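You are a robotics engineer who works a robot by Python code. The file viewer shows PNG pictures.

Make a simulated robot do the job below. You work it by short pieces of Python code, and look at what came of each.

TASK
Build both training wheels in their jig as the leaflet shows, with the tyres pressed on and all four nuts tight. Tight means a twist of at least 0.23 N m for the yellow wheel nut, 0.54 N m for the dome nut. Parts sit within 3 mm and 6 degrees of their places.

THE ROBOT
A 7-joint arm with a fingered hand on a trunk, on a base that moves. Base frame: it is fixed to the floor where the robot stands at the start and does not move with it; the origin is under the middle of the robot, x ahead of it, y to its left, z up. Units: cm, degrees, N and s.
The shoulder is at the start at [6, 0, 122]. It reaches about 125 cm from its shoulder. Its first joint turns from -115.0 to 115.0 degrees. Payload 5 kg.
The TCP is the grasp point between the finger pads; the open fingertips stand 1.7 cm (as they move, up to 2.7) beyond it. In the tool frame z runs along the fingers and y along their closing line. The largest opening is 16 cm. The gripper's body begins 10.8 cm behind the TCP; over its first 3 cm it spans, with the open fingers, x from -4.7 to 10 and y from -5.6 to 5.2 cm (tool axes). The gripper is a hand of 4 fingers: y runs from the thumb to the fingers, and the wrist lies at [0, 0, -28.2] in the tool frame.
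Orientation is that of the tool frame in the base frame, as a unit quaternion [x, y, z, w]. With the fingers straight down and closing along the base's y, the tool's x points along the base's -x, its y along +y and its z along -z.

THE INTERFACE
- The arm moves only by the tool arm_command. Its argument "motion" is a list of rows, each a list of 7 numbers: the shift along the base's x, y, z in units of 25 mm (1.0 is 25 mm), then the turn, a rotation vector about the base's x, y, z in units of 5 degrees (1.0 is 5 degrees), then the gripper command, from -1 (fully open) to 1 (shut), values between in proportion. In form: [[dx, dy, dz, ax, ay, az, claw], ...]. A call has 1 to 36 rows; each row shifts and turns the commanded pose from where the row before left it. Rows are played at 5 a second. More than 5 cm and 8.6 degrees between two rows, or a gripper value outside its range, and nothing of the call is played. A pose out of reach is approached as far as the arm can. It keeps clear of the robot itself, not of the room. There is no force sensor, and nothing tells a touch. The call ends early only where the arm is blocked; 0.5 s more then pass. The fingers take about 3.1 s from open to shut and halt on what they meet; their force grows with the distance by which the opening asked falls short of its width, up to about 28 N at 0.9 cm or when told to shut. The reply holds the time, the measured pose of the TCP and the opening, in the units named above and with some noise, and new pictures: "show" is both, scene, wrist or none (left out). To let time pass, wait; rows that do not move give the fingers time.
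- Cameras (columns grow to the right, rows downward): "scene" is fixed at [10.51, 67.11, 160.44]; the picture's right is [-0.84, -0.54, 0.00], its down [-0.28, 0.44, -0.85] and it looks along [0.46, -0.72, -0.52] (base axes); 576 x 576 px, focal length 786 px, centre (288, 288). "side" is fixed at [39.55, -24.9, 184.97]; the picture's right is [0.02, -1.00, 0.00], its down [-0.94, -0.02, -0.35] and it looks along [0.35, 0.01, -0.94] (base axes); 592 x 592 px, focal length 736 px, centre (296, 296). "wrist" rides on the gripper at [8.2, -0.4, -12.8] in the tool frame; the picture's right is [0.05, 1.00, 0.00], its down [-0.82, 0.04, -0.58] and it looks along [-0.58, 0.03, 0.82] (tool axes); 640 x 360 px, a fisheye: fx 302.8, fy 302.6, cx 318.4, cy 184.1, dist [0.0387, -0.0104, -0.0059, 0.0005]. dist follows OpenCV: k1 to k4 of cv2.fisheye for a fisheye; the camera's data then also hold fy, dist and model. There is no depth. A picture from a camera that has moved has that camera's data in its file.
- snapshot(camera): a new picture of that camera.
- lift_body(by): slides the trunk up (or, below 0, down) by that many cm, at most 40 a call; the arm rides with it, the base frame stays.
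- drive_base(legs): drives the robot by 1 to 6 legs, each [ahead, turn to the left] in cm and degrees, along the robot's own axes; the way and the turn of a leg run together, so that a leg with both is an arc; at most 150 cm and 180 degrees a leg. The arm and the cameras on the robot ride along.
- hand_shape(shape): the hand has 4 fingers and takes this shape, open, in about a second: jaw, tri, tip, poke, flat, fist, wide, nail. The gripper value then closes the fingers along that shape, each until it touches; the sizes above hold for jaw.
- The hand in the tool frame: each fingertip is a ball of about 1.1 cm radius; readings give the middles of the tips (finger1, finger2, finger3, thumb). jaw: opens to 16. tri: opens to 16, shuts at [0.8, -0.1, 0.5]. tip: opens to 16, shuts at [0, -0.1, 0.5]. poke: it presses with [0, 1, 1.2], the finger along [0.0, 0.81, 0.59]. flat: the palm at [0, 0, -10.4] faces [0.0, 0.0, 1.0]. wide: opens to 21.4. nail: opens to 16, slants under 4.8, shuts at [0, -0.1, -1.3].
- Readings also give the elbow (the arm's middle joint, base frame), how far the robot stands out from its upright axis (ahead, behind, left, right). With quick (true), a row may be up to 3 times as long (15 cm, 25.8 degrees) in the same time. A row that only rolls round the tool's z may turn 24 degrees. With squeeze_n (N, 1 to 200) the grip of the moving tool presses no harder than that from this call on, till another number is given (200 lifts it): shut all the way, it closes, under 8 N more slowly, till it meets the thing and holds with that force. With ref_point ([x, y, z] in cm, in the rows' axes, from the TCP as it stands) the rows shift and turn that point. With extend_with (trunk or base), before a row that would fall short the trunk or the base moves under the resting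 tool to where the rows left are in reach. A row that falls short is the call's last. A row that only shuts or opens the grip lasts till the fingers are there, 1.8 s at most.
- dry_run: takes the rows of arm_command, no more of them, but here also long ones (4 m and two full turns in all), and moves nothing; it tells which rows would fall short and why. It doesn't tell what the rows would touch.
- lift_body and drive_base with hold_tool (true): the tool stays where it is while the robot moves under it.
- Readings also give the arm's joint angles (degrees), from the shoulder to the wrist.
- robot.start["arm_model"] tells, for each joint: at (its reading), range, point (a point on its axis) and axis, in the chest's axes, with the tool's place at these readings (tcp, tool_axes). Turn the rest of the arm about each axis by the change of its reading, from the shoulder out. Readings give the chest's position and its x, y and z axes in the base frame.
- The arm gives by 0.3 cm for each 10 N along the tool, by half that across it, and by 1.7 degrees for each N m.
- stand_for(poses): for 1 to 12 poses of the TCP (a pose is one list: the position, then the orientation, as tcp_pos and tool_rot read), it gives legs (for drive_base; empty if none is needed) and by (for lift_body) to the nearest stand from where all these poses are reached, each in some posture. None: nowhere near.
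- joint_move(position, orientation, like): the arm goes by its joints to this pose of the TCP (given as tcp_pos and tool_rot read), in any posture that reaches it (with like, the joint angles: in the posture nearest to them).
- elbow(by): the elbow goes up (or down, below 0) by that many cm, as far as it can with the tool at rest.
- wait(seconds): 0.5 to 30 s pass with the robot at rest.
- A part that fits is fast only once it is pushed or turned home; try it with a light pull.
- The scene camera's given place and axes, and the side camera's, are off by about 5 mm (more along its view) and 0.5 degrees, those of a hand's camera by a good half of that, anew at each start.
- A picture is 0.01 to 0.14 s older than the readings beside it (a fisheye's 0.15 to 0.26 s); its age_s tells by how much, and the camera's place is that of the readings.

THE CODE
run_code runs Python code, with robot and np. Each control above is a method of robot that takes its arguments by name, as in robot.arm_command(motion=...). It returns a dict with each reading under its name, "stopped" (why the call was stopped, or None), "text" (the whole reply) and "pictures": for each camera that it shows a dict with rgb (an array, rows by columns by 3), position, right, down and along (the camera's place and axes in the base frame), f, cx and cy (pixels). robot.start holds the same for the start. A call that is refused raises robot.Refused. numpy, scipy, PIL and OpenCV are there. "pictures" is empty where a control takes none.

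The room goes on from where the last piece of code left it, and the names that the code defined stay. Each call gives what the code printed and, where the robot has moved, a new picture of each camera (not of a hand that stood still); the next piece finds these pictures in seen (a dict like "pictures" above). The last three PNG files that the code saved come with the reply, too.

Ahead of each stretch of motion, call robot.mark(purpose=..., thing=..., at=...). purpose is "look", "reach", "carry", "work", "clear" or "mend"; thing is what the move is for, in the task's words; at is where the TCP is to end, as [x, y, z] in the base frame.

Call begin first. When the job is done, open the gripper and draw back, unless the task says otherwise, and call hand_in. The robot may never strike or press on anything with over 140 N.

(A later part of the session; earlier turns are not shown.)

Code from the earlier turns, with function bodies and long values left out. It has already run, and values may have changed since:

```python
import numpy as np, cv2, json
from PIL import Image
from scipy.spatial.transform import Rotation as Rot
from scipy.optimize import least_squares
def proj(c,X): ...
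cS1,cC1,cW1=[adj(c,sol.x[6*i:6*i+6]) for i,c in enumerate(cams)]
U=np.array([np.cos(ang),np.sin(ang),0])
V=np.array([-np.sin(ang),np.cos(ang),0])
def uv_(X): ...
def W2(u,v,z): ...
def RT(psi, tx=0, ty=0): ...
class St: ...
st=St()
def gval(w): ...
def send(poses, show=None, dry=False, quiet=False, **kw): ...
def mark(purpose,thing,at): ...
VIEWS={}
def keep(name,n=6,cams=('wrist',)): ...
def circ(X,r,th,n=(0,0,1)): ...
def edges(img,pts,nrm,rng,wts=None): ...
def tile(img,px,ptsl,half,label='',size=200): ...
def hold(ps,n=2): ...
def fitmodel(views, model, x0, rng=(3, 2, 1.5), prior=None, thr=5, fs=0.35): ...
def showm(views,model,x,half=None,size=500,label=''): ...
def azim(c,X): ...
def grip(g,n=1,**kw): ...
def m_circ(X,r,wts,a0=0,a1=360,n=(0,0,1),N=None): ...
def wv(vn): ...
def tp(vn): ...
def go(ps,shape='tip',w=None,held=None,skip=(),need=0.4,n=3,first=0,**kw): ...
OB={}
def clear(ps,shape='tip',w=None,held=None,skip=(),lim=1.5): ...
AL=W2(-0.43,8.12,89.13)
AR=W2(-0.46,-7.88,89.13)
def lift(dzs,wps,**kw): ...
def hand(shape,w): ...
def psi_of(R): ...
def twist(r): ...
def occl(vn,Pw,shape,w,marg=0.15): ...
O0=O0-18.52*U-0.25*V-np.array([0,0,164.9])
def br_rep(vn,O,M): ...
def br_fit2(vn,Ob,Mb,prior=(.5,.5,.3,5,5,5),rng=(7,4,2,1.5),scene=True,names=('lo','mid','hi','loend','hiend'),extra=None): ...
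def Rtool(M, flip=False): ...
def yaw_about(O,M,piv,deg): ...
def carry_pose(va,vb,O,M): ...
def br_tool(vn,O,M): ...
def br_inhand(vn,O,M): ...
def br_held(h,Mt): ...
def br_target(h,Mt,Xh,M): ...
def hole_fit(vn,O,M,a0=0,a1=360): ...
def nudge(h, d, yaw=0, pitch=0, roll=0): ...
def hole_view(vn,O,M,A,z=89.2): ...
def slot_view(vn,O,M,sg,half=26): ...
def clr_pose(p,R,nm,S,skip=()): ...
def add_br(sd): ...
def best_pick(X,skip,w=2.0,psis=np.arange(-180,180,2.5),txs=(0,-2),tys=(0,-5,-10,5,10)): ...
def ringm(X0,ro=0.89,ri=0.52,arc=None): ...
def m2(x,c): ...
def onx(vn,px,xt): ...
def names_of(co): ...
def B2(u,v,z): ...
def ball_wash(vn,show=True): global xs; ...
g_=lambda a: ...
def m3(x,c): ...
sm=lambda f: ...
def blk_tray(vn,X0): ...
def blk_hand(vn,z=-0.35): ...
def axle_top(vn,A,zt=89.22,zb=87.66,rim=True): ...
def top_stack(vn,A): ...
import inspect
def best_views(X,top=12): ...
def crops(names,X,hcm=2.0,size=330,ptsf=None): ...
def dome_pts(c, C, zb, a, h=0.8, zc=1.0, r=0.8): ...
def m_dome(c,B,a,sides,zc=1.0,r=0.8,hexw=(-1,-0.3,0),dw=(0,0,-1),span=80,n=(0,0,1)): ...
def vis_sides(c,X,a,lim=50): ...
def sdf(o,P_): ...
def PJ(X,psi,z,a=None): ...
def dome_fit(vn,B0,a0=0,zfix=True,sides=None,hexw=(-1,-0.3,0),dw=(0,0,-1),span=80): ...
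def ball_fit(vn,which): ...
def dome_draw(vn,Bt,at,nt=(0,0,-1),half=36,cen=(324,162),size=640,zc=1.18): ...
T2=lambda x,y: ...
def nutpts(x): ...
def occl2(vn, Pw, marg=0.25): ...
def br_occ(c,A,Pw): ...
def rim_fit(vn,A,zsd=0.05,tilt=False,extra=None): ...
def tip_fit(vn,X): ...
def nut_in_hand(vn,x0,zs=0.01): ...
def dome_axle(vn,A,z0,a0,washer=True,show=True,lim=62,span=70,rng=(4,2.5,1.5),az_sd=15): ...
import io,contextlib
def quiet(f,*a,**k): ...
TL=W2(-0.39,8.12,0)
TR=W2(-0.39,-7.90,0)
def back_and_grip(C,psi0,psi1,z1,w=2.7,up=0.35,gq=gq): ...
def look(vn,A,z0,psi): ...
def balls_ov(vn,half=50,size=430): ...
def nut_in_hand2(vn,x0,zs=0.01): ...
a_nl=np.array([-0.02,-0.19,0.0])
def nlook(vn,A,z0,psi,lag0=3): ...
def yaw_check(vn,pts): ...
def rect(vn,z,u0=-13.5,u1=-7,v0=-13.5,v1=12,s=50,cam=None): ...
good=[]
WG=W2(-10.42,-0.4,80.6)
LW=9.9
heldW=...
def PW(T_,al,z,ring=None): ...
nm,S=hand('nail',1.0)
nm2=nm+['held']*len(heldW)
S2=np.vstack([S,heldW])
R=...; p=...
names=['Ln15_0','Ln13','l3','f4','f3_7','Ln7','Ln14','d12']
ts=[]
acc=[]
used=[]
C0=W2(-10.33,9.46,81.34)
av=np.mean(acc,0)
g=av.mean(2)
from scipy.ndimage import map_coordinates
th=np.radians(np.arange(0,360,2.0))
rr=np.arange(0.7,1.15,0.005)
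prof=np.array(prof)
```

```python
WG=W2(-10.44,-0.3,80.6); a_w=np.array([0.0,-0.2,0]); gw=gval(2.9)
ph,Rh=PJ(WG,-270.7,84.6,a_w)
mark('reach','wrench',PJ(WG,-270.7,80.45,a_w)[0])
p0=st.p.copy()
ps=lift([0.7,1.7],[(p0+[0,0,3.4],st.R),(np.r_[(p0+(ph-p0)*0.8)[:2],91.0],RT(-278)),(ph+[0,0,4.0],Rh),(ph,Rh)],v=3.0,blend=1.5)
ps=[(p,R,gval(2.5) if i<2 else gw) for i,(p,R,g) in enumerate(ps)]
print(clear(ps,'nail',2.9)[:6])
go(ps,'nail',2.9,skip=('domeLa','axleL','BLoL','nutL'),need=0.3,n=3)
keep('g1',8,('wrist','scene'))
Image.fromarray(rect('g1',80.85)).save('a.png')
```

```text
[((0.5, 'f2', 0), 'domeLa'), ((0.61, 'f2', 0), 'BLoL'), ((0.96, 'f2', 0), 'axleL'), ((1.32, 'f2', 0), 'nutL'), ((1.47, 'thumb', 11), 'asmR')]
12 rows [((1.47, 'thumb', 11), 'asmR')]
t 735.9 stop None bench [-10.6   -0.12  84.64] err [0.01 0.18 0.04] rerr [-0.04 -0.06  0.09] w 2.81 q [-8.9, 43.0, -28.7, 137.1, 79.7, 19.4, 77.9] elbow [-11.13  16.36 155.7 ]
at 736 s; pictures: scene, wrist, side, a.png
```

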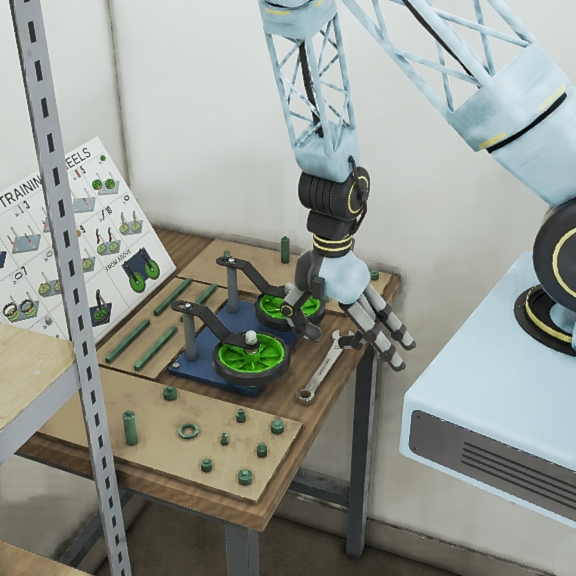

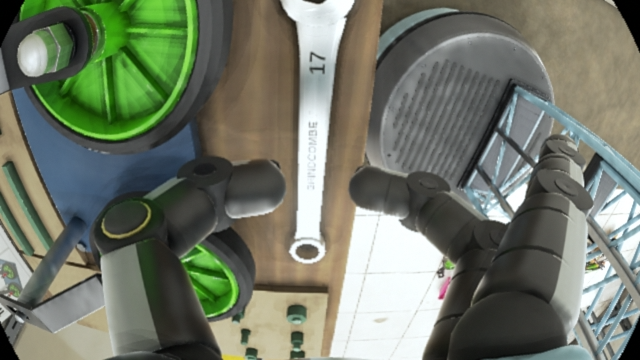

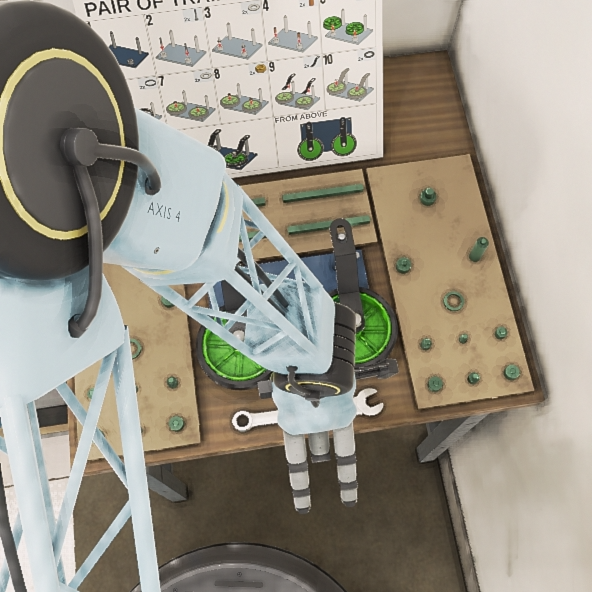

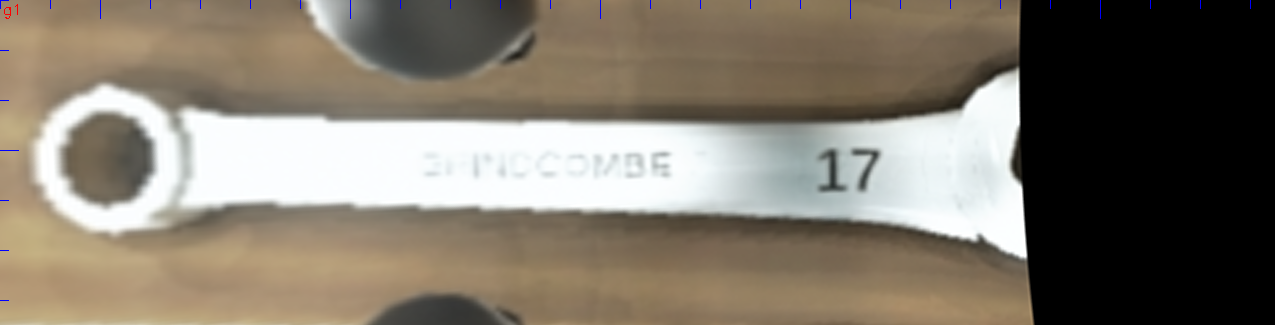

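```python
def rect_raw(vn,z,uc,vc,hu,hv,s=40):
    c,im=wv(vn); uu=np.arange(uc+hu,uc-hu,-1/s); vv=np.arange(vc+hv,vc-hv,-1/s); Ug,Vg=np.meshgrid(uu,vv,indexing='ij')
    X=O0+Ug[...,None]*U+Vg[...,None]*V+[0,0,z]; px=proj(c,X).astype(np.float32)
    return cv2.remap(im,px[...,0],px[...,1],cv2.INTER_CUBIC).astype(np.float32).mean(2)
for (uc,vc,hu,hv,label) in ((-10.42,-4.95,0.6,0.9,'17'),(-10.3,-0.3,0.45,1.4,'MBE')):
    T=rect_raw('g1',80.85,uc,vc,hu,hv); T-=cv2.GaussianBlur(T,(0,0),12); rays=[]
    for vn,d in VIEWS.items():
        if 'wrist' not in d or 'cmd' not in d or vn.startswith(('f3','e16','d1','e1','a17','a20','a23','a24','Ln10','Ln15')) and vn not in('e17','e12','e13','d12'): continue
        try:
            c,im=wv(vn); X=W2(uc,vc,80.85); D=np.linalg.norm(X-c['pos'])
            if D>30 or occl2(vn,np.array([X+V*hv,X,X-V*hv]),0.5).any(): continue
            I=rect_raw(vn,80.85,uc,vc,hu+0.35,hv+0.7); I-=cv2.GaussianBlur(I,(0,0),12)
            r_=cv2.matchTemplate(I,T,cv2.TM_CCOEFF_NORMED); j=np.unravel_index(np.argmax(r_),r_.shape)
            if r_[j]<0.7: continue
            Y=W2(uc+0.35-j[0]/40,vc+0.7-j[1]/40,80.85); rays.append((vn,c['pos'],(Y-c['pos'])/np.linalg.norm(Y-c['pos'])))
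        except Exception as e: pass
    A_=sum(np.eye(3)-np.outer(d,d) for _,o,d in rays); b_=sum((np.eye(3)-np.outer(d,d))@o for _,o,d in rays); X=np.linalg.solve(A_,b_)
    res=[np.linalg.norm(np.cross(X-o,d)) for _,o,d in rays]
    print(label,len(rays),uv_(X),'rms %.2f'%np.sqrt(np.mean(np.square(res))),'sd z %.2f'%(np.sqrt(np.mean(np.square(res))/2*np.linalg.inv(A_)[2,2])))
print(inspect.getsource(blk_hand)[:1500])
```

```text
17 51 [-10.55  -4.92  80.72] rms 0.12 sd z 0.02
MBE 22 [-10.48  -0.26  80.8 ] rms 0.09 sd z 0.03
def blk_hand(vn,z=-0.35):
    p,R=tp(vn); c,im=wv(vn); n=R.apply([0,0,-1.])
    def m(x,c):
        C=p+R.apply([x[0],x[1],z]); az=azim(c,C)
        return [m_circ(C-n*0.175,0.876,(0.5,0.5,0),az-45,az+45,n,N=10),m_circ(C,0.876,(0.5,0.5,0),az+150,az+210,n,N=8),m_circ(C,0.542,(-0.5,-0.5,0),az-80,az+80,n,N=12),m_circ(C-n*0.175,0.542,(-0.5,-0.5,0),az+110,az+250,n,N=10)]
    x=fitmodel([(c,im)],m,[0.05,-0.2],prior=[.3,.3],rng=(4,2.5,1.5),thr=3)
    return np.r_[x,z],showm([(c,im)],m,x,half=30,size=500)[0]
at 736 s; pictures: none, as the robot has not moved
```

```python
rows=[]
for vn,d in VIEWS.items():
    if 'wrist' not in d or 'cmd' not in d or (vn.startswith(('f3','e16','d1','e1','a17','a20','a23','a24','Ln10','Ln15','e6','e7','e8','d9')) and vn not in('e17','e12','e13','d12')): continue
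    try:
        c,im=wv(vn); cu=uv_(c['pos'])
        if cu[0]<-13.5 or cu[2]>112: continue
        vs=np.arange(-11,11.1,1.0); P_=np.array([W2(-13.2,v,80.3) for v in vs]); k=~occl2(vn,P_,0.8)
        for A in (AL,AR):   # wheels in the way
            for z_ in (85.5,83.3):
                Y=c['pos']+(P_-c['pos'])*((z_-c['pos'][2])/(P_[:,2]-c['pos'][2]))[:,None]; k&=np.linalg.norm((Y-A)[:,:2],axis=1)>7.0
        k&=np.linalg.norm(P_-c['pos'],axis=1)<36
        if k.sum()<6: continue
        def m(x,c): P=P_[k]+np.outer(x[0]+x[1]*vs[k],U); return [(P,np.tile(V,(k.sum(),1)),P+U,(-0.3,0.3,1.0))]
        buf=io.StringIO()
        with contextlib.redirect_stdout(buf): x=fitmodel([(c,im)],m,[0,0],prior=[1,0.004],rng=(8,4,2),thr=6)
        n_=int(buf.getvalue().split()[2]); mad=float(buf.getvalue().split()[4])
        if n_>=6 and mad<0.3: rows.append((vn,cu[0],cu[2],-13.2+x[0]))
    except Exception as e: pass
A_=np.array([[1,-(r[1]-r[3])/(r[2]-80.3)] for r in rows]); b_=np.array([r[3] for r in rows])
s=least_squares(lambda x:A_@x-b_,[-13.2,0],loss='cauchy',f_scale=0.06); print(len(rows),'edge u %.2f table z %.2f'%(s.x[0],80.3+s.x[1]),'res',np.round(np.percentile(np.abs(s.fun),[50,80]),3))
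print(sorted([(round(-a[1],2),round(b,2)) for a,b in zip(A_,b_)])[::3])
```

```text
74 edge u -13.99 table z 79.60 res [0.04 0.14]
[(np.float64(0.17), np.float64(-13.89)), (np.float64(0.2), np.float64(-13.85)), (np.float64(0.24), np.float64(-13.81)), (np.float64(0.27), np.float64(-13.75)), (np.float64(0.34), np.float64(-13.79)), (np.float64(0.35), np.float64(-13.74)), (np.float64(0.37), np.float64(-13.72)), (np.float64(0.38), np.float64(-13.72)), (np.float64(0.39), np.float64(-13.68)), (np.float64(0.4), np.float64(-13.65)), (np.float64(0.49), np.float64(-13.75)), (np.float64(0.52), np.float64(-13.8)), (np.float64(0.54), np.float64(-13.44)), (np.float64(0.57), np.float64(-13.64)), (np.float64(0.67), np.float64(-13.53)), (np.float64(0.71), np.float64(-13.34)), (np.float64(0.74), np.float64(-13.49)), (np.float64(0.75), np.float64(-13.43)), (np.float64(0.79), np.float64(-13.43)), (np.float64(0.86), np.float64(-13.29)), (np.float64(0.88), np.float64(-13.38)), (np.float64(0.92), np.float64(-13.34)), (np.float64(0.94), np.float64(-13.51)), (np.float64(0.98), np.float64(-13.44)), (np.float64(1.01), np.float64(-13.37))]
at 736 s; pictures: none, as the robot has not moved
```

```python
def strip(vn,z,u0,u1,v0,v1,s=20):
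    c,im=wv(vn); uu=np.arange(u0,u1,1/s); vv=np.arange(v0,v1,1/4); Ug,Vg=np.meshgrid(uu,vv,indexing='ij')
    X=O0+Ug[...,None]*U+Vg[...,None]*V+[0,0,z]; px=proj(c,X).astype(np.float32)
    o=cv2.remap(im,px[...,0],px[...,1],cv2.INTER_CUBIC).astype(np.float32); return o,X
# free table right of the leaflet and between wheels and wrench
ims=[]
for vn in ('g1','e17','e12','d0','z10','f4'):
    ims.append(rect(vn,80.35,u0=-14.5,u1=-4,v0=-14,v1=14,s=22))
Image.fromarray(np.vstack([np.hstack(ims[:2]),np.hstack(ims[2:4]),np.hstack(ims[4:])])).save('a.png')
print(OB['table'],OB['jig'],OB['trayL'],OB['trayR'])
```

```text
('b', array([-14.1, -33.9,  70. ]), array([49.  , 34.1 , 80.35])) ('b', array([ -3.5, -12.4,  70. ]), array([13.5 , 12.65, 81.4 ])) ('b', array([-12.5 ,  15.68,   0.  ]), array([27.5 , 32.67, 80.98])) ('b', array([-12.5 , -32.42,   0.  ]), array([ 27.5 , -15.43,  80.98]))
at 736 s; pictures: a.png
```

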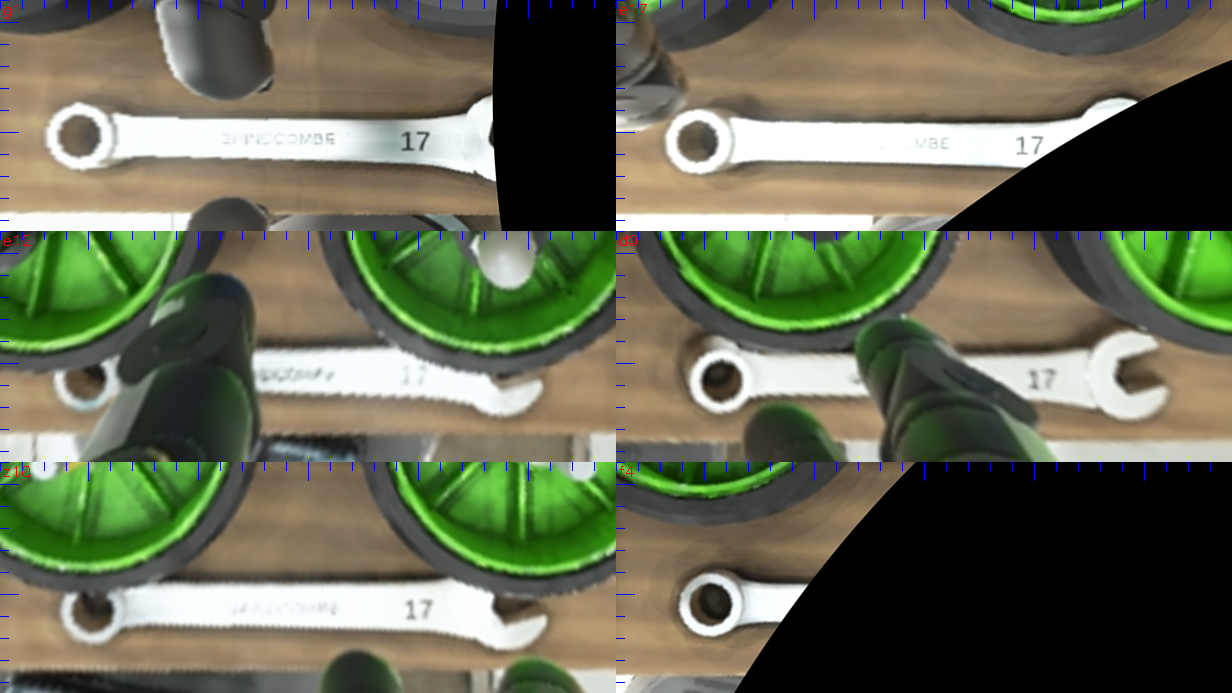

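```python
rays=[];deps=[];tt=[]
for vn,d in VIEWS.items():
    if 'wrist' not in d or 'cmd' not in d or (vn.startswith(('f3','e16','d1','e1','a17','a20','a23','a24','Ln10','Ln15','e6','e7','e8','d9')) and vn not in('e17','e12','e13','d12')): continue
    try:
        c,im=wv(vn); dv=C0-c['pos']; D=np.linalg.norm(dv)
        if D>30 or occl2(vn,circ(C0,1.5,np.linspace(0,6.28,8)),0.3).any(): continue
        bad=False
        for A in (AL,AR):
            for z_ in (85.5,83.3):
                Y=c['pos']+dv*(z_-c['pos'][2])/dv[2]; bad|=np.linalg.norm((Y-A)[:2])<7.8
        if bad: continue
        az=azim(c,C0)
        def m(x,c): return [m_circ(C0+x[0]*U+x[1]*V,x[2],(-.3,-.3,-.4),-60,240,N=40)]
        x=quiet(fitmodel,[(c,im)],m,[0,0,1.37],prior=[.5,.5,.1],rng=(6,3,1.5))
        if abs(x[2]-1.36)>0.05 or np.hypot(x[0],x[1])>0.35: continue
        Y=C0+x[0]*U+x[1]*V; rays.append((c['pos'],(Y-c['pos'])/np.linalg.norm(Y-c['pos'])))
        el=np.degrees(np.arcsin(-dv[2]/D))
        if 45<el<72:
            def m2(x,c): return [m_circ(Y-[0,0,x[0]],0.93,(0.5,0.3,0.1),az+145,az+215,N=12)]
            x2=quiet(fitmodel,[(c,im)],m2,[1.05],prior=[.5],rng=(2.5,1.5),thr=1.5); deps.append((vn,round(el),round(x2[0],2))); tt+=showm([(c,g_(im))],m2,x2,half=25,size=200,label=vn)
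    except Exception as e: pass
A_=sum(np.eye(3)-np.outer(d,d) for o,d in rays); b_=sum((np.eye(3)-np.outer(d,d))@o for o,d in rays); X=np.linalg.solve(A_,b_)
res=[np.linalg.norm(np.cross(X-o,d)) for o,d in rays]; print(len(rays),uv_(X),'sd z %.2f'%(np.sqrt(np.mean(np.square(res))/2*np.linalg.inv(A_)[2,2])))
print(deps); Image.fromarray(np.hstack(tt[:7])).save('a.png')
```

```text
30 [-10.36   9.48  81.24] sd z 0.02
[('b4', 47, np.float64(0.97)), ('n7', 59, np.float64(1.01)), ('n8', 58, np.float64(1.01)), ('n9', 56, np.float64(0.97)), ('s9', 63, np.float64(0.99)), ('s10', 62, np.float64(1.03)), ('s11', 55, np.float64(1.03)), ('y1', 47, np.float64(0.94)), ('y5', 46, np.float64(0.95)), ('Ln7', 64, np.float64(1.03)), ('Ln13', 65, np.float64(1.03)), ('Ln14', 66, np.float64(1.04)), ('e9', 47, np.float64(0.99)), ('f4', 66, np.float64(1.03))]
at 736 s; pictures: a.png
```

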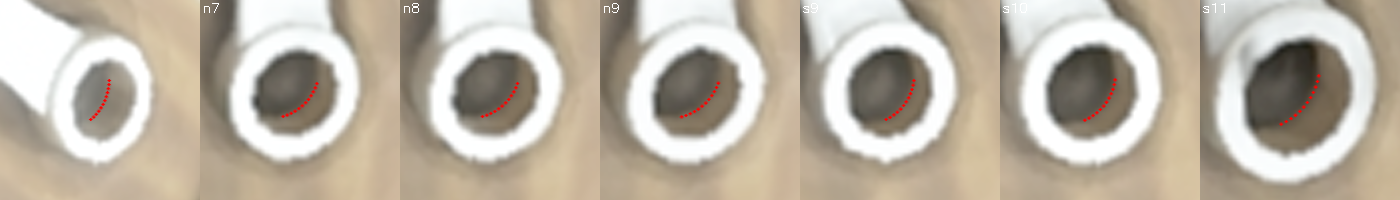

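```python
OB['table']=('b',OB['table'][1],np.array([49.,34.1,80.23]))
p1=st.p+0.10*U-0.05*V; p1[2]=80.1; R1=RT(-271.0)
ps=[(st.p+(p1-st.p)*np.array([min(1,2*f),min(1,2*f),f]),R1,gw) for f in (0.2,0.5,0.75,0.9,0.97,1.0)]
go(ps,'nail',2.9,skip=('wrench','table'),need=0.15,n=3)
keep('g2',8,('wrist','scene'))
def wr_fit(vn,x0,zs=0.02,xr=(-6.5,3.0),show=True,ps_=0.3,ring=True):
    # wrench in the tool frame: x = [ring x, y at the grip, handle top z at the grip, yaw deg, pitch deg (ring up +), roll]
    c,im=wv(vn); p,R=tp(vn)
    def frame(x):
        ax=np.array([1,np.tan(np.radians(x[3])),np.tan(np.radians(x[4]))]); ax/=np.linalg.norm(ax)
        n=np.array([0,np.tan(np.radians(x[5])),-1.]); n-=ax*(n@ax); n/=np.linalg.norm(n); sd=np.cross(ax,n)
        G=np.array([0,x[1],x[2]]); Rg=G+ax*x[0]
        return Rg,ax,n,sd
    ss=np.r_[np.linspace(2.6,6.3,12),np.linspace(10.3,14.2,14)]
    def m(x,c):
        Rg,ax,n,sd=frame(x); o=[]
        for sg in (1,-1):
            P_=Rg+np.outer(ss,ax)+np.outer(sg*(0.835+0.0085*(ss-2.6)+x[6]),sd)-0.04*n; Pw=p+R.apply(P_)
            k=kk[sg]; o.append((Pw[k],np.tile(R.apply(ax),(k.sum(),1)),(p+R.apply(Rg+np.outer(ss,ax)))[k],(-.1,-.3,-.6)))
        if ring: o.append(m_circ(p+R.apply(Rg+n*0.30),1.365,(-.1,-.3,-.6),azr-125,azr+125,R.apply(n),N=30))
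        return o
    x0=np.r_[x0,0.0]; Rg,ax,n,sd=frame(x0); azr=np.degrees(np.arctan2(-R.apply(ax)@V,-R.apply(ax)@U)); kk={}
    for sg in (1,-1):
        Pw=p+R.apply(Rg+np.outer(ss,ax)+sg*0.9*sd); q=proj(c,Pw); kk[sg]=~occl(vn,Pw,'nail',max(VIEWS[vn]['r']['width'],0.8),0.12)
    x=fitmodel([(c,im)],m,x0,prior=[.5,.5,zs,3,ps_,0.01,0.05],rng=(4,2.5,1.5),thr=4)
    Rg,ax,n,sd=frame(x)
    return x,Rg+n*0.30,showm([(c,im)],m,x,size=640,label=vn)[0]
p,R=tp('g2'); x,Rt,t=wr_fit('g2',[-9.7,-0.2,p[2]-80.8,0,0.8,0]); print('ring top',Rt,uv_(p+R.apply(Rt)),st.last['fingertips'])
Image.fromarray(t).save('a.png')
```

```text
6 rows [((0.15, 'thumb', 5), 'asmR'), ((0.57, 'thumb', 5), 'jig'), ((1.29, 'thumb', 5), 'asmL')]
t 737.8 stop None bench [-10.54  -0.26  79.96] err [-0.02  0.09 -0.14] rerr [-0.03 -0.05  0.45] w 2.81 q [-4.7, 48.4, -23.6, 135.4, 94.1, 17.4, 64.1] elbow [ -8.61  13.88 152.02]
fit n 82 mad 0.20 inl 0.89 x [-9.578, -0.19, -0.839, 0.289, 0.763, -0.0, -0.003] sd [0.086, 0.004, 0.026, 0.052, 0.279, 0.013, 0.005]
ring top [-9.57 -0.24 -1.27] [-10.21   9.31  81.22] [[3.01, 12.57, -1.54], [0.07, 2.57, -1.18], [-3.0, 12.43, -1.51], [0.0, -2.74, -1.34]]
at 738 s; pictures: scene, wrist, side, a.png
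```

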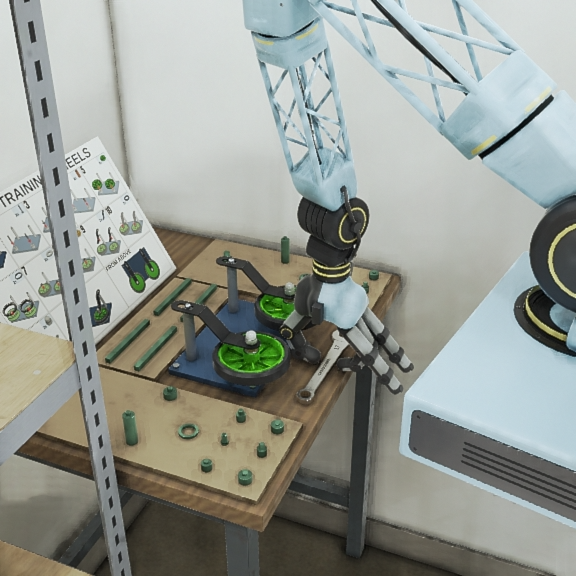

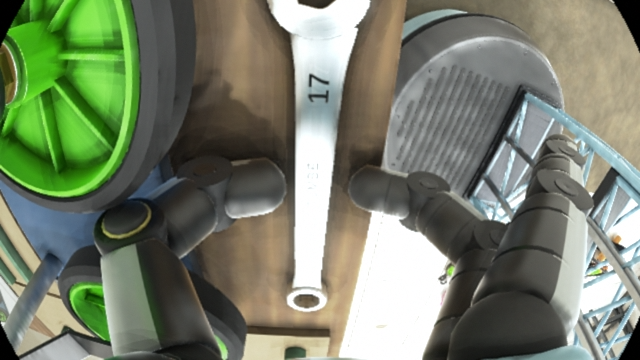

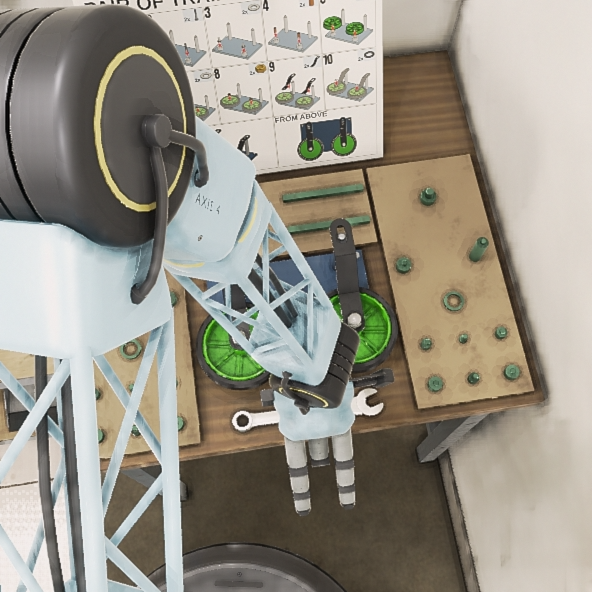

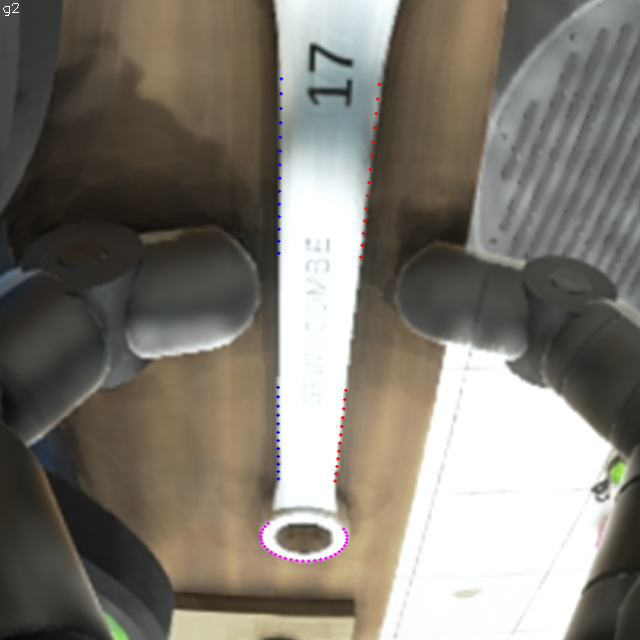

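```python
grip(1.0,3,squeeze_n=16)
keep('g3',8,('wrist','scene'))
p,R=tp('g3'); x,Rt,t=wr_fit('g3',[-9.6,-0.2,-0.75,0,0.8,0],zs=0.3,ps_=2); print('ring top',Rt,uv_(p+R.apply(Rt)),st.last['fingertips'])
Image.fromarray(t).save('a.png')
```

```text
t 739.6 stop None bench [-10.56  -0.19  80.02] err [-0.04  0.15 -0.08] rerr [-0.1   0.01  0.46] w 1.06 q [-4.7, 48.3, -23.7, 135.4, 94.0, 17.4, 64.1] elbow [ -8.37  13.74 152.37]
fit n 80 mad 0.22 inl 0.91 x [-9.451, -0.187, -0.97, 0.173, -0.048, -0.0, -0.017] sd [0.142, 0.005, 0.166, 0.051, 0.767, 0.013, 0.013]
ring top [-9.45 -0.22 -1.26] [-10.25   9.26  81.26] [[3.01, 11.51, -0.74], [0.06, 1.37, -1.26], [-3.0, 11.6, -0.8], [-0.01, -2.0, -1.46]]
at 740 s; pictures: scene, wrist, side, a.png
```

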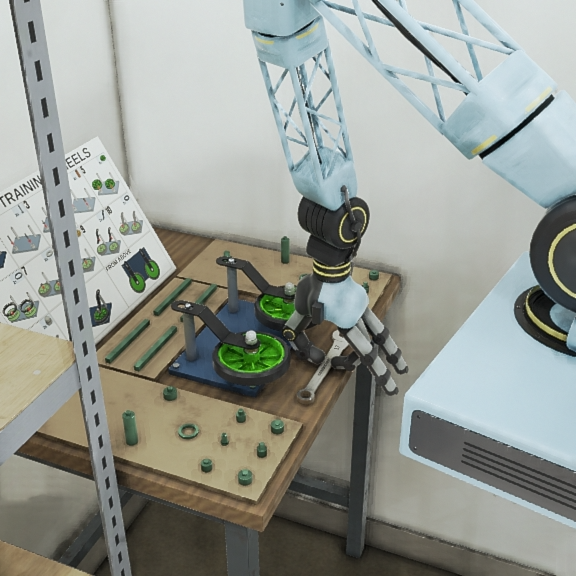

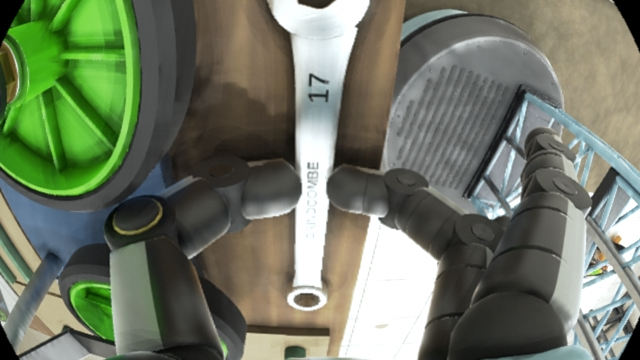

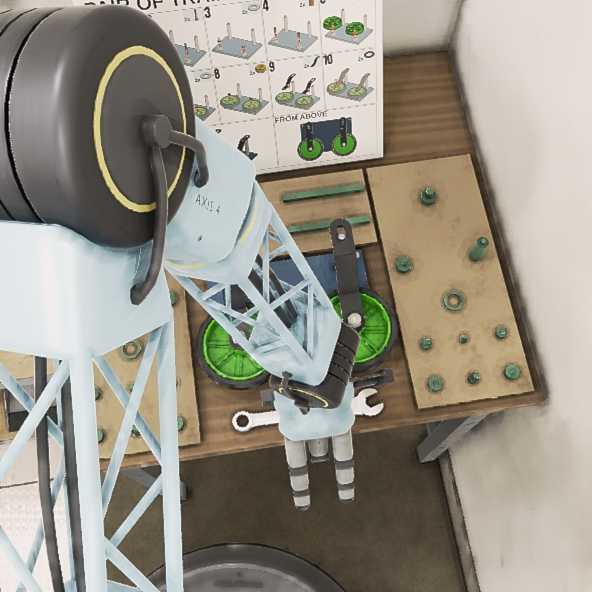

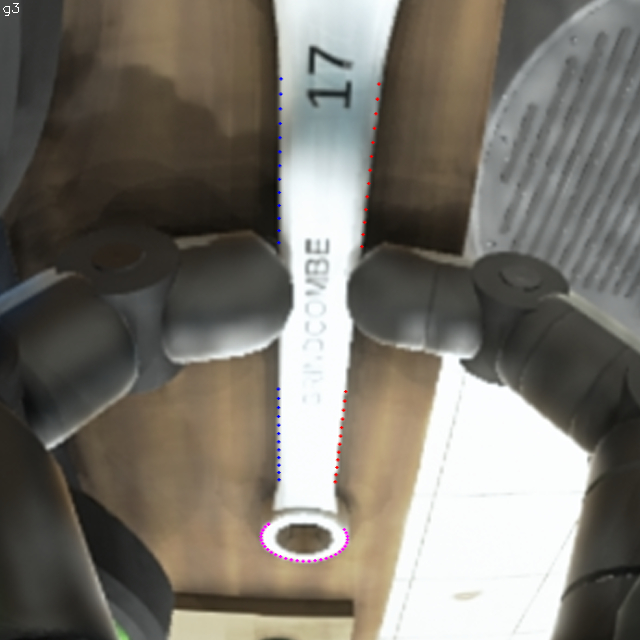

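```python
WR_HOME=(st.p.copy(),st.R)
mark('carry','wrench',PW(TL,120,88.0)[0])
p0=st.p.copy(); send(hold([(p0+[0,0,dz],st.R,1.0) for dz in (0.3,0.8,1.5)],3),show='wrist',squeeze_n=200)
keep('g4',8,('wrist','scene'))
p,R=tp('g4'); x,Rt,t=wr_fit('g4',[-9.55,-0.2,-0.8,0,0.5,0],zs=0.3,ps_=3); print('ring top',Rt,uv_(p+R.apply(Rt)),st.last['fingertips'])
a,b=wv('g3')[1],wv('g4')[1]
Image.fromarray(np.hstack([t,cv2.resize(np.dstack([a[:,140:500,1],b[:,140:500,1],b[:,140:500,1]]),(640,640),interpolation=cv2.INTER_CUBIC)])).save('a.png')
```

```text
t 741.3 stop None bench [-10.6   -0.21  81.47] err [-0.08  0.12 -0.13] rerr [ 0.03 -0.05  0.43] w 0.72 q [-5.1, 46.2, -24.3, 136.0, 88.8, 17.2, 69.0] elbow [ -9.64  14.25 153.8 ]
fit n 74 mad 0.19 inl 0.88 x [-10.839, -0.162, 0.225, -0.169, 0.141, 0.0, 0.056] sd [0.24, 0.006, 0.223, 0.054, 0.74, 0.013, 0.016]
ring top [-10.84  -0.13  -0.1 ] [-10.36  10.62  81.58] [[2.95, 11.06, -0.42], [0.04, 1.36, -1.14], [-2.97, 11.01, -0.43], [-0.06, -1.97, -1.32]]
at 741 s; pictures: scene, wrist, side, a.png
```

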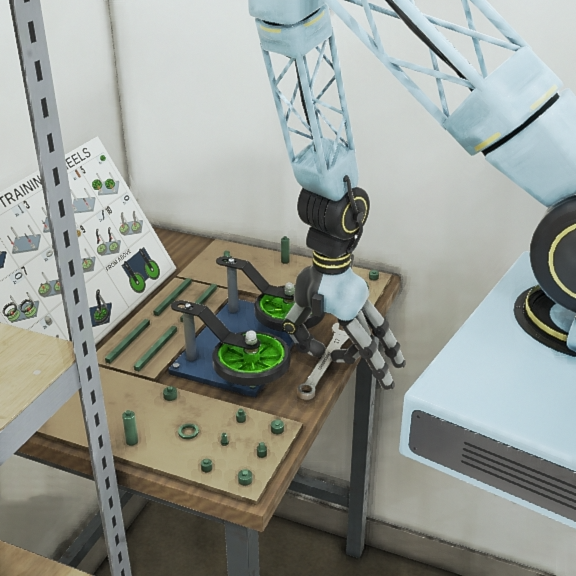

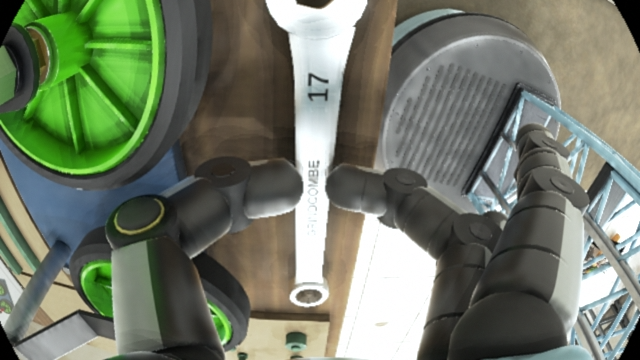

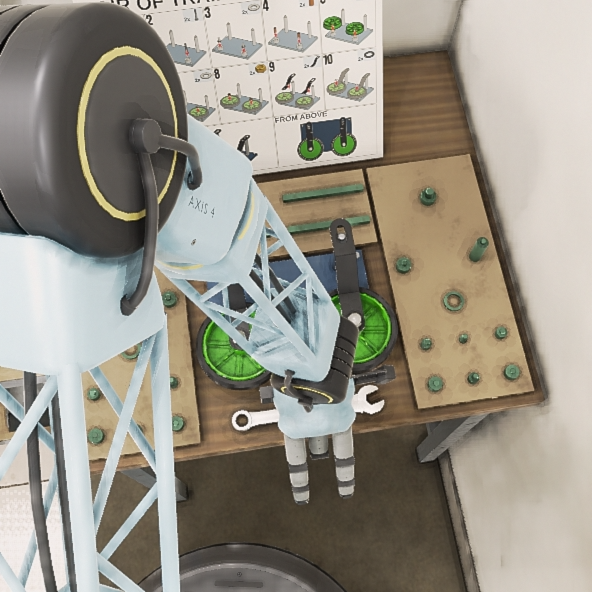

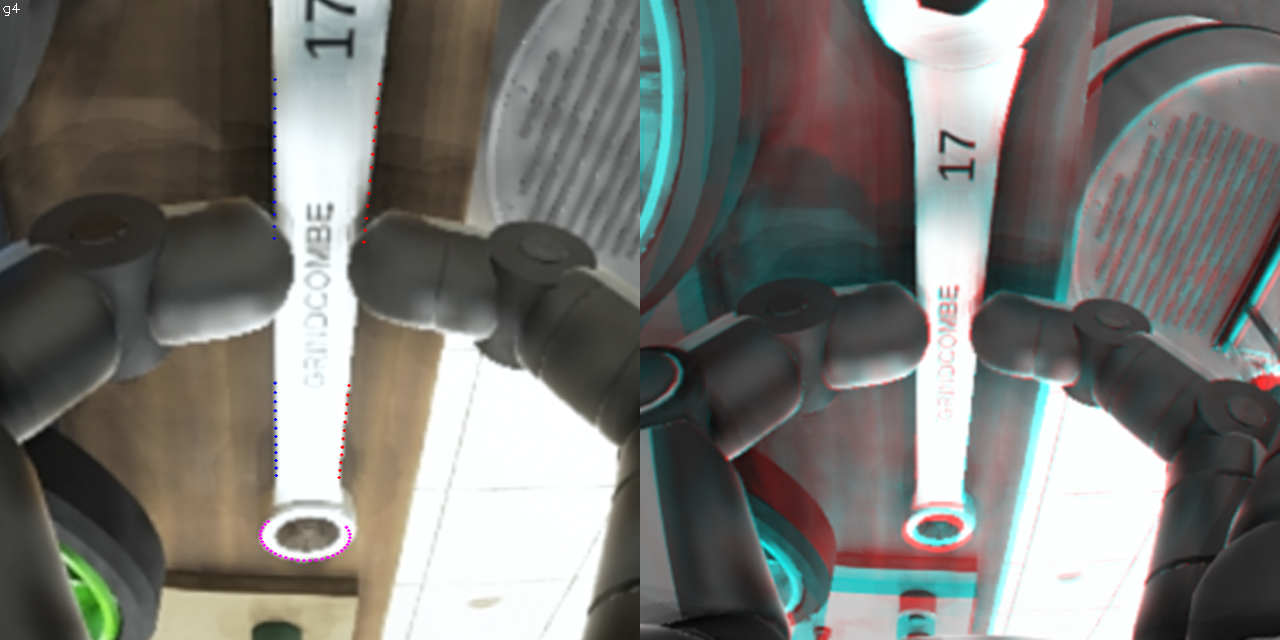

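```python
def wframe(x):
    # x: ring x (along the handle from the grip), y at the grip, handle top z at the grip, yaw, pitch (ring up +), roll
    ax=np.array([1,np.tan(np.radians(x[3])),np.tan(np.radians(x[4]))]); ax/=np.linalg.norm(ax)
    n=np.array([0,np.tan(np.radians(x[5])),-1.]); n-=ax*(n@ax); n/=np.linalg.norm(n); sd=np.cross(ax,n)
    return np.array([0,x[1],x[2]])+ax*x[0],ax,n,sd
XW0=np.array([-9.62,-0.19,-0.78,0.29,0.8,0.0])
def wpatch(vn,x,s0,s1,hw,sc=40,h=0.0):
    c,im=wv(vn); p,R=tp(vn); Rg,ax,n,sd=wframe(x); S_,T_=np.meshgrid(np.arange(s0,s1,1/sc),np.arange(-hw,hw,1/sc),indexing='ij')
    X=Rg+S_[...,None]*ax+T_[...,None]*sd+h*n; px=proj(c,p+R.apply(X.reshape(-1,3))).reshape(S_.shape+(2,)).astype(np.float32)
    g=cv2.remap(im,px[...,0],px[...,1],cv2.INTER_CUBIC).astype(np.float32).mean(2); return g-cv2.GaussianBlur(g,(0,0),10)
PAT=[(13.6,15.2,0.55),(9.9,11.1,0.35)]
REF=[wpatch('g3',XW0,*q) for q in PAT]
def wr_track(vn,x0,ring=True,arc=(-110,110),inner=True,prior=(.3,.3,.15,4,4,1.0),size=640,ring_w=(-.1,-.3,-.6)):
    c,im=wv(vn); p,R=tp(vn); x=np.array(x0,float); x00=x.copy(); W=lambda X:p+R.apply(X)
    ss=np.r_[np.linspace(2.4,6.3,12),np.linspace(11.3,14.2,10)]
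    for it,g in enumerate((4,2.5,1.5)):
        Rg,ax,n,sd=wframe(x); obs=[]
        for (s0,s1,hw),T in zip(PAT,REF):
            I=wpatch(vn,x,s0-0.4,s1+0.4,hw+0.25); r_=cv2.matchTemplate(I,T,cv2.TM_CCOEFF_NORMED); j=np.unravel_index(np.argmax(r_),r_.shape)
            if r_[j]>0.55:
                sm_=(s0+s1)/2; obs.append((sm_,proj(c,W(Rg+(sm_+j[0]/40-0.4)*ax+(j[1]/40-0.25)*sd)),r_[j]))
        def model(x):
            Rg,ax,n,sd=wframe(x); o=[]
            for sg in (1,-1):
                o.append((W(Rg+np.outer(ss,ax)+np.outer(sg*(0.835+0.0085*(ss-2.6)),sd)-0.04*n),np.tile(R.apply(ax),(len(ss),1)),W(Rg+np.outer(ss,ax)),ring_w))
            if ring:
                azr=np.degrees(np.arctan2(-R.apply(ax)@V,-R.apply(ax)@U)); Cw=W(Rg+n*0.30)
                o.append(m_circ(Cw,1.365,ring_w,azr+arc[0],azr+arc[1],R.apply(n),N=24))
                if inner: o.append(m_circ(Cw,0.91,tuple(-np.array(ring_w)),0,360,R.apply(n),N=30))
            return o
        dat=[]
        for (P_,Tn,ref,wts) in model(x):
            q=proj(c,P_); t=proj(c,P_+1e-3*Tn)-q; t/=np.linalg.norm(t,axis=1,keepdims=True); nr=np.stack([t[:,1],-t[:,0]],1); nr*=np.sign(np.sum(nr*(q-proj(c,ref)),1))[:,None]
            e,m_,ok=edges(im,q,nr,g,wts); ok&=m_>6; dat.append((e,nr,ok))
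        def f(x):
            Rg,ax,n,sd=wframe(x); r=[np.sum((proj(c,P_[ok])-e[ok])*nr[ok],1) for (P_,_,_,_),(e,nr,ok) in zip(model(x),dat)]
            r+=[np.tile(proj(c,W(Rg+s_*ax))-q,6) for s_,q,_ in obs]; r.append((x-x00)/np.array(prior)*0.3); return np.concatenate(r)
        s=least_squares(f,x,loss='cauchy',f_scale=0.35); x=s.x
    Rg,ax,n,sd=wframe(x); Rt=Rg+n*0.30
    print(vn,'wrench',np.round(x,2).tolist(),'mad %.2f'%np.median(np.abs(s.fun[:-6])),'texts',[round(float(o[2]),2) for o in obs],'ring top (tool)',Rt)
    pts=[proj(c,m[0]) for m in model(x)]; return x,Rt,tile(im,proj(c,W(Rg+ax*6)),pts,130,vn,size)
x2,_,t0=wr_track('g2',XW0); x3,_,t1=wr_track('g3',XW0); x4,Rt,t2=wr_track('g4',XW0+[0,0,0.1,-0.7,-1,0])
Image.fromarray(np.hstack([t1,t2])).save('a.png')
```

```text
g2 wrench [-9.62, -0.19, -0.85, 0.28, 0.56, -0.21] mad 0.16 texts [0.97, 0.84] ring top (tool) [-9.62 -0.24 -1.24]
g3 wrench [-9.61, -0.18, -0.79, 0.2, 0.47, 0.03] mad 0.12 texts [0.99, 0.98] ring top (tool) [-9.61 -0.22 -1.16]
g4 wrench [-9.57, -0.17, -0.7, -0.35, -0.72, 4.97] mad 0.19 texts [0.96, 0.84] ring top (tool) [-9.57 -0.08 -0.87]
at 741 s; pictures: a.png
```

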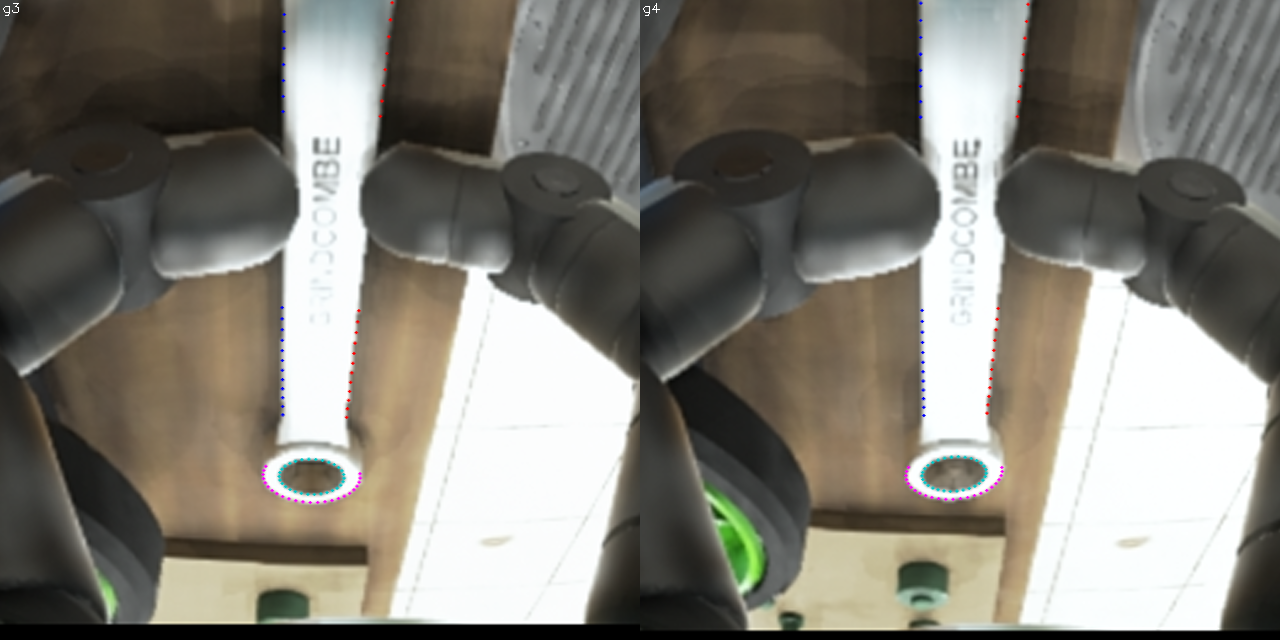

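```python
x4,Rt,t2=wr_track('g4',x4,prior=(.3,.3,.15,4,4,10))
r=robot.wait(seconds=3); st.last=r
keep('g5',8); x5,Rt,t=wr_track('g5',x4,prior=(.3,.3,.15,4,4,10)); print(r['fingertips'],r['width'])
a,b=wv('g4')[1],wv('g5')[1]
Image.fromarray(np.hstack([t,cv2.resize(np.dstack([a[:,140:500,1],b[:,140:500,1],b[:,140:500,1]]),(640,640),interpolation=cv2.INTER_CUBIC)])).save('a.png')
```

```text
g4 wrench [-9.58, -0.17, -0.66, -0.35, -0.55, 4.98] mad 0.16 texts [0.95, 0.83] ring top (tool) [-9.58 -0.08 -0.87]
g5 wrench [-9.62, -0.13, -0.55, -0.49, 0.18, 6.23] mad 0.14 texts [0.96, 0.82] ring top (tool) [-9.62 -0.02 -0.87]
[[2.92, 9.62, 0.43], [-0.02, 1.42, -1.01], [-3.01, 9.56, 0.41], [-0.06, -1.97, -1.32]] 0.58
at 744 s; pictures: scene, wrist, side, a.png
```

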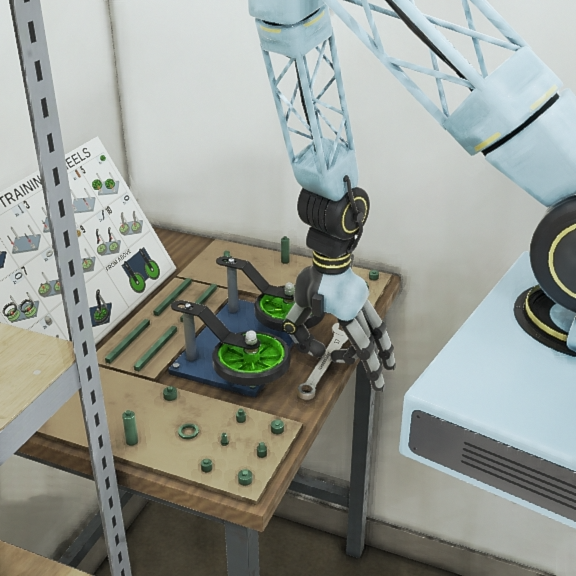

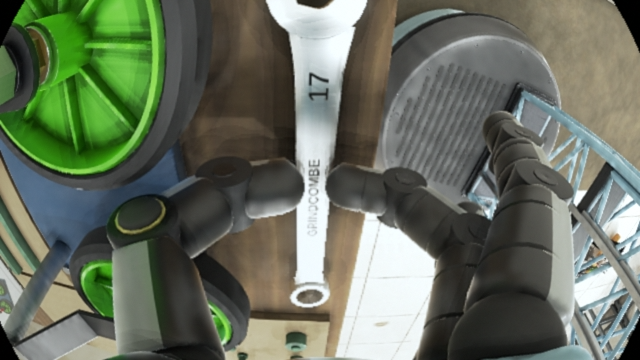

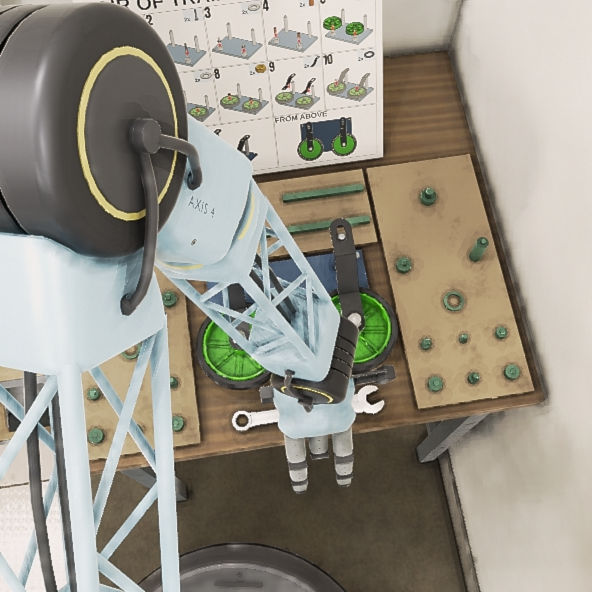

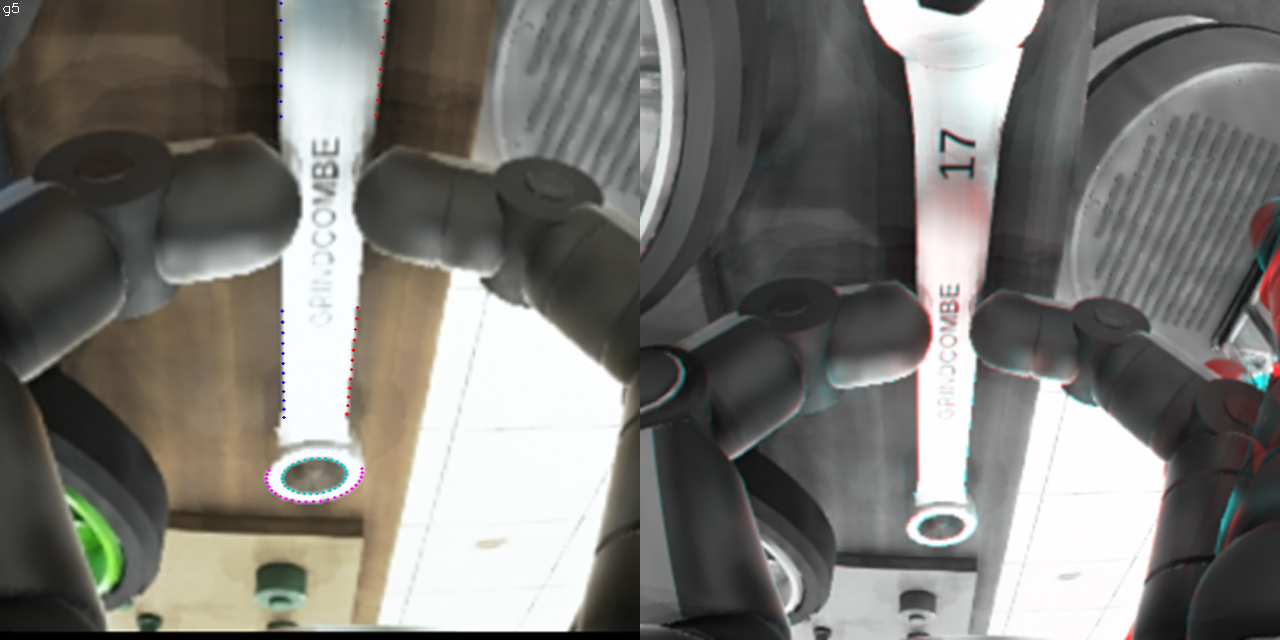

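```python
OB.pop('wrench',None)
def wpose(x,T_,al,zb,bias=0.15):
    Rg,ax,n,sd=wframe(x); rb=Rg+n*0.30-n*1.0-np.array([bias,0,0])
    d=np.cos(np.radians(al))*U+np.sin(np.radians(al))*V; z=np.array([0,0,1.])
    R=Rot.from_matrix(np.c_[d,z,np.cross(d,z)]@np.c_[ax,n,np.cross(ax,n)].T)
    return T_*[1,1,0]+[0,0,zb]-R.apply(rb),R
XW=np.array([-9.61,-0.13,-0.58,-0.49,0.0,6.0])
pe,Re=wpose(XW,TL,132,90.6); print(uv_(pe),psi_of(Re))
p0=st.p.copy(); ps=[(p0+[0,0,dz],st.R,1.0) for dz in (0.6,1.8,3.6,5.6,7.4)]
N=22; psi1=psi_of(Re); tilt=(RT(psi1).inv()*Re).as_rotvec()
for i in range(1,N+1):
    f=np.interp(i,[0,1,2,N-3,N-2,N-1,N],[0,0.012,0.04,0.935,0.972,0.993,1]); z=np.interp(i,[0,1,2,3,N-4,N],[89,90.3,91.2,91.6,91.6,pe[2]])
    X=p0+(pe-p0)*sm((i-2)/(N-3)); X[2]=z; ps.append((X,RT(-271+(psi1+271)*f)*Rot.from_rotvec(tilt*f),1.0))
print(max((ps[i+1][1]*ps[i][1].inv()).magnitude()*57.3 for i in range(len(ps)-1)))
go(ps,'nail',1.0,held=heldW,skip=('table',),need=0.3,n=3,quick=True)
keep('g6',8,('wrist','scene','side')); x6,Rt,t=wr_track('g6',XW,prior=(.3,.3,.15,4,4,10)); print(st.last['fingertips'])
Image.fromarray(np.hstack([t,tile(g_(wv('g6')[1]),(312,285),[],45,'g6',640)])).save('a.png')
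```

```text
[-6.78 15.5  90.74] -48.49269872744505
11.71960312165123
27 rows [((0.79, 'thumb', 0), 'asmR'), ((0.81, 'held', 26), 'domeLa')]
t 750.7 stop None bench [-6.94 15.38 90.6 ] err [-0.14 -0.14 -0.13] rerr [-0.17  0.19  0.25] w 0.54 q [10.3, 29.8, 13.1, 141.9, -18.4, 5.6, -33.1] elbow [-21.12  10.23 163.14]
g6 wrench [-9.6, -0.17, -0.55, -0.51, 0.23, 5.61] mad 0.17 texts [0.95, 0.84] ring top (tool) [-9.6  -0.06 -0.89]
[[2.97, 9.44, 0.56], [-0.06, 1.43, -1.14], [-3.0, 9.36, 0.34], [-0.06, -1.97, -1.32]]
at 751 s; pictures: scene, wrist, side, a.png
```

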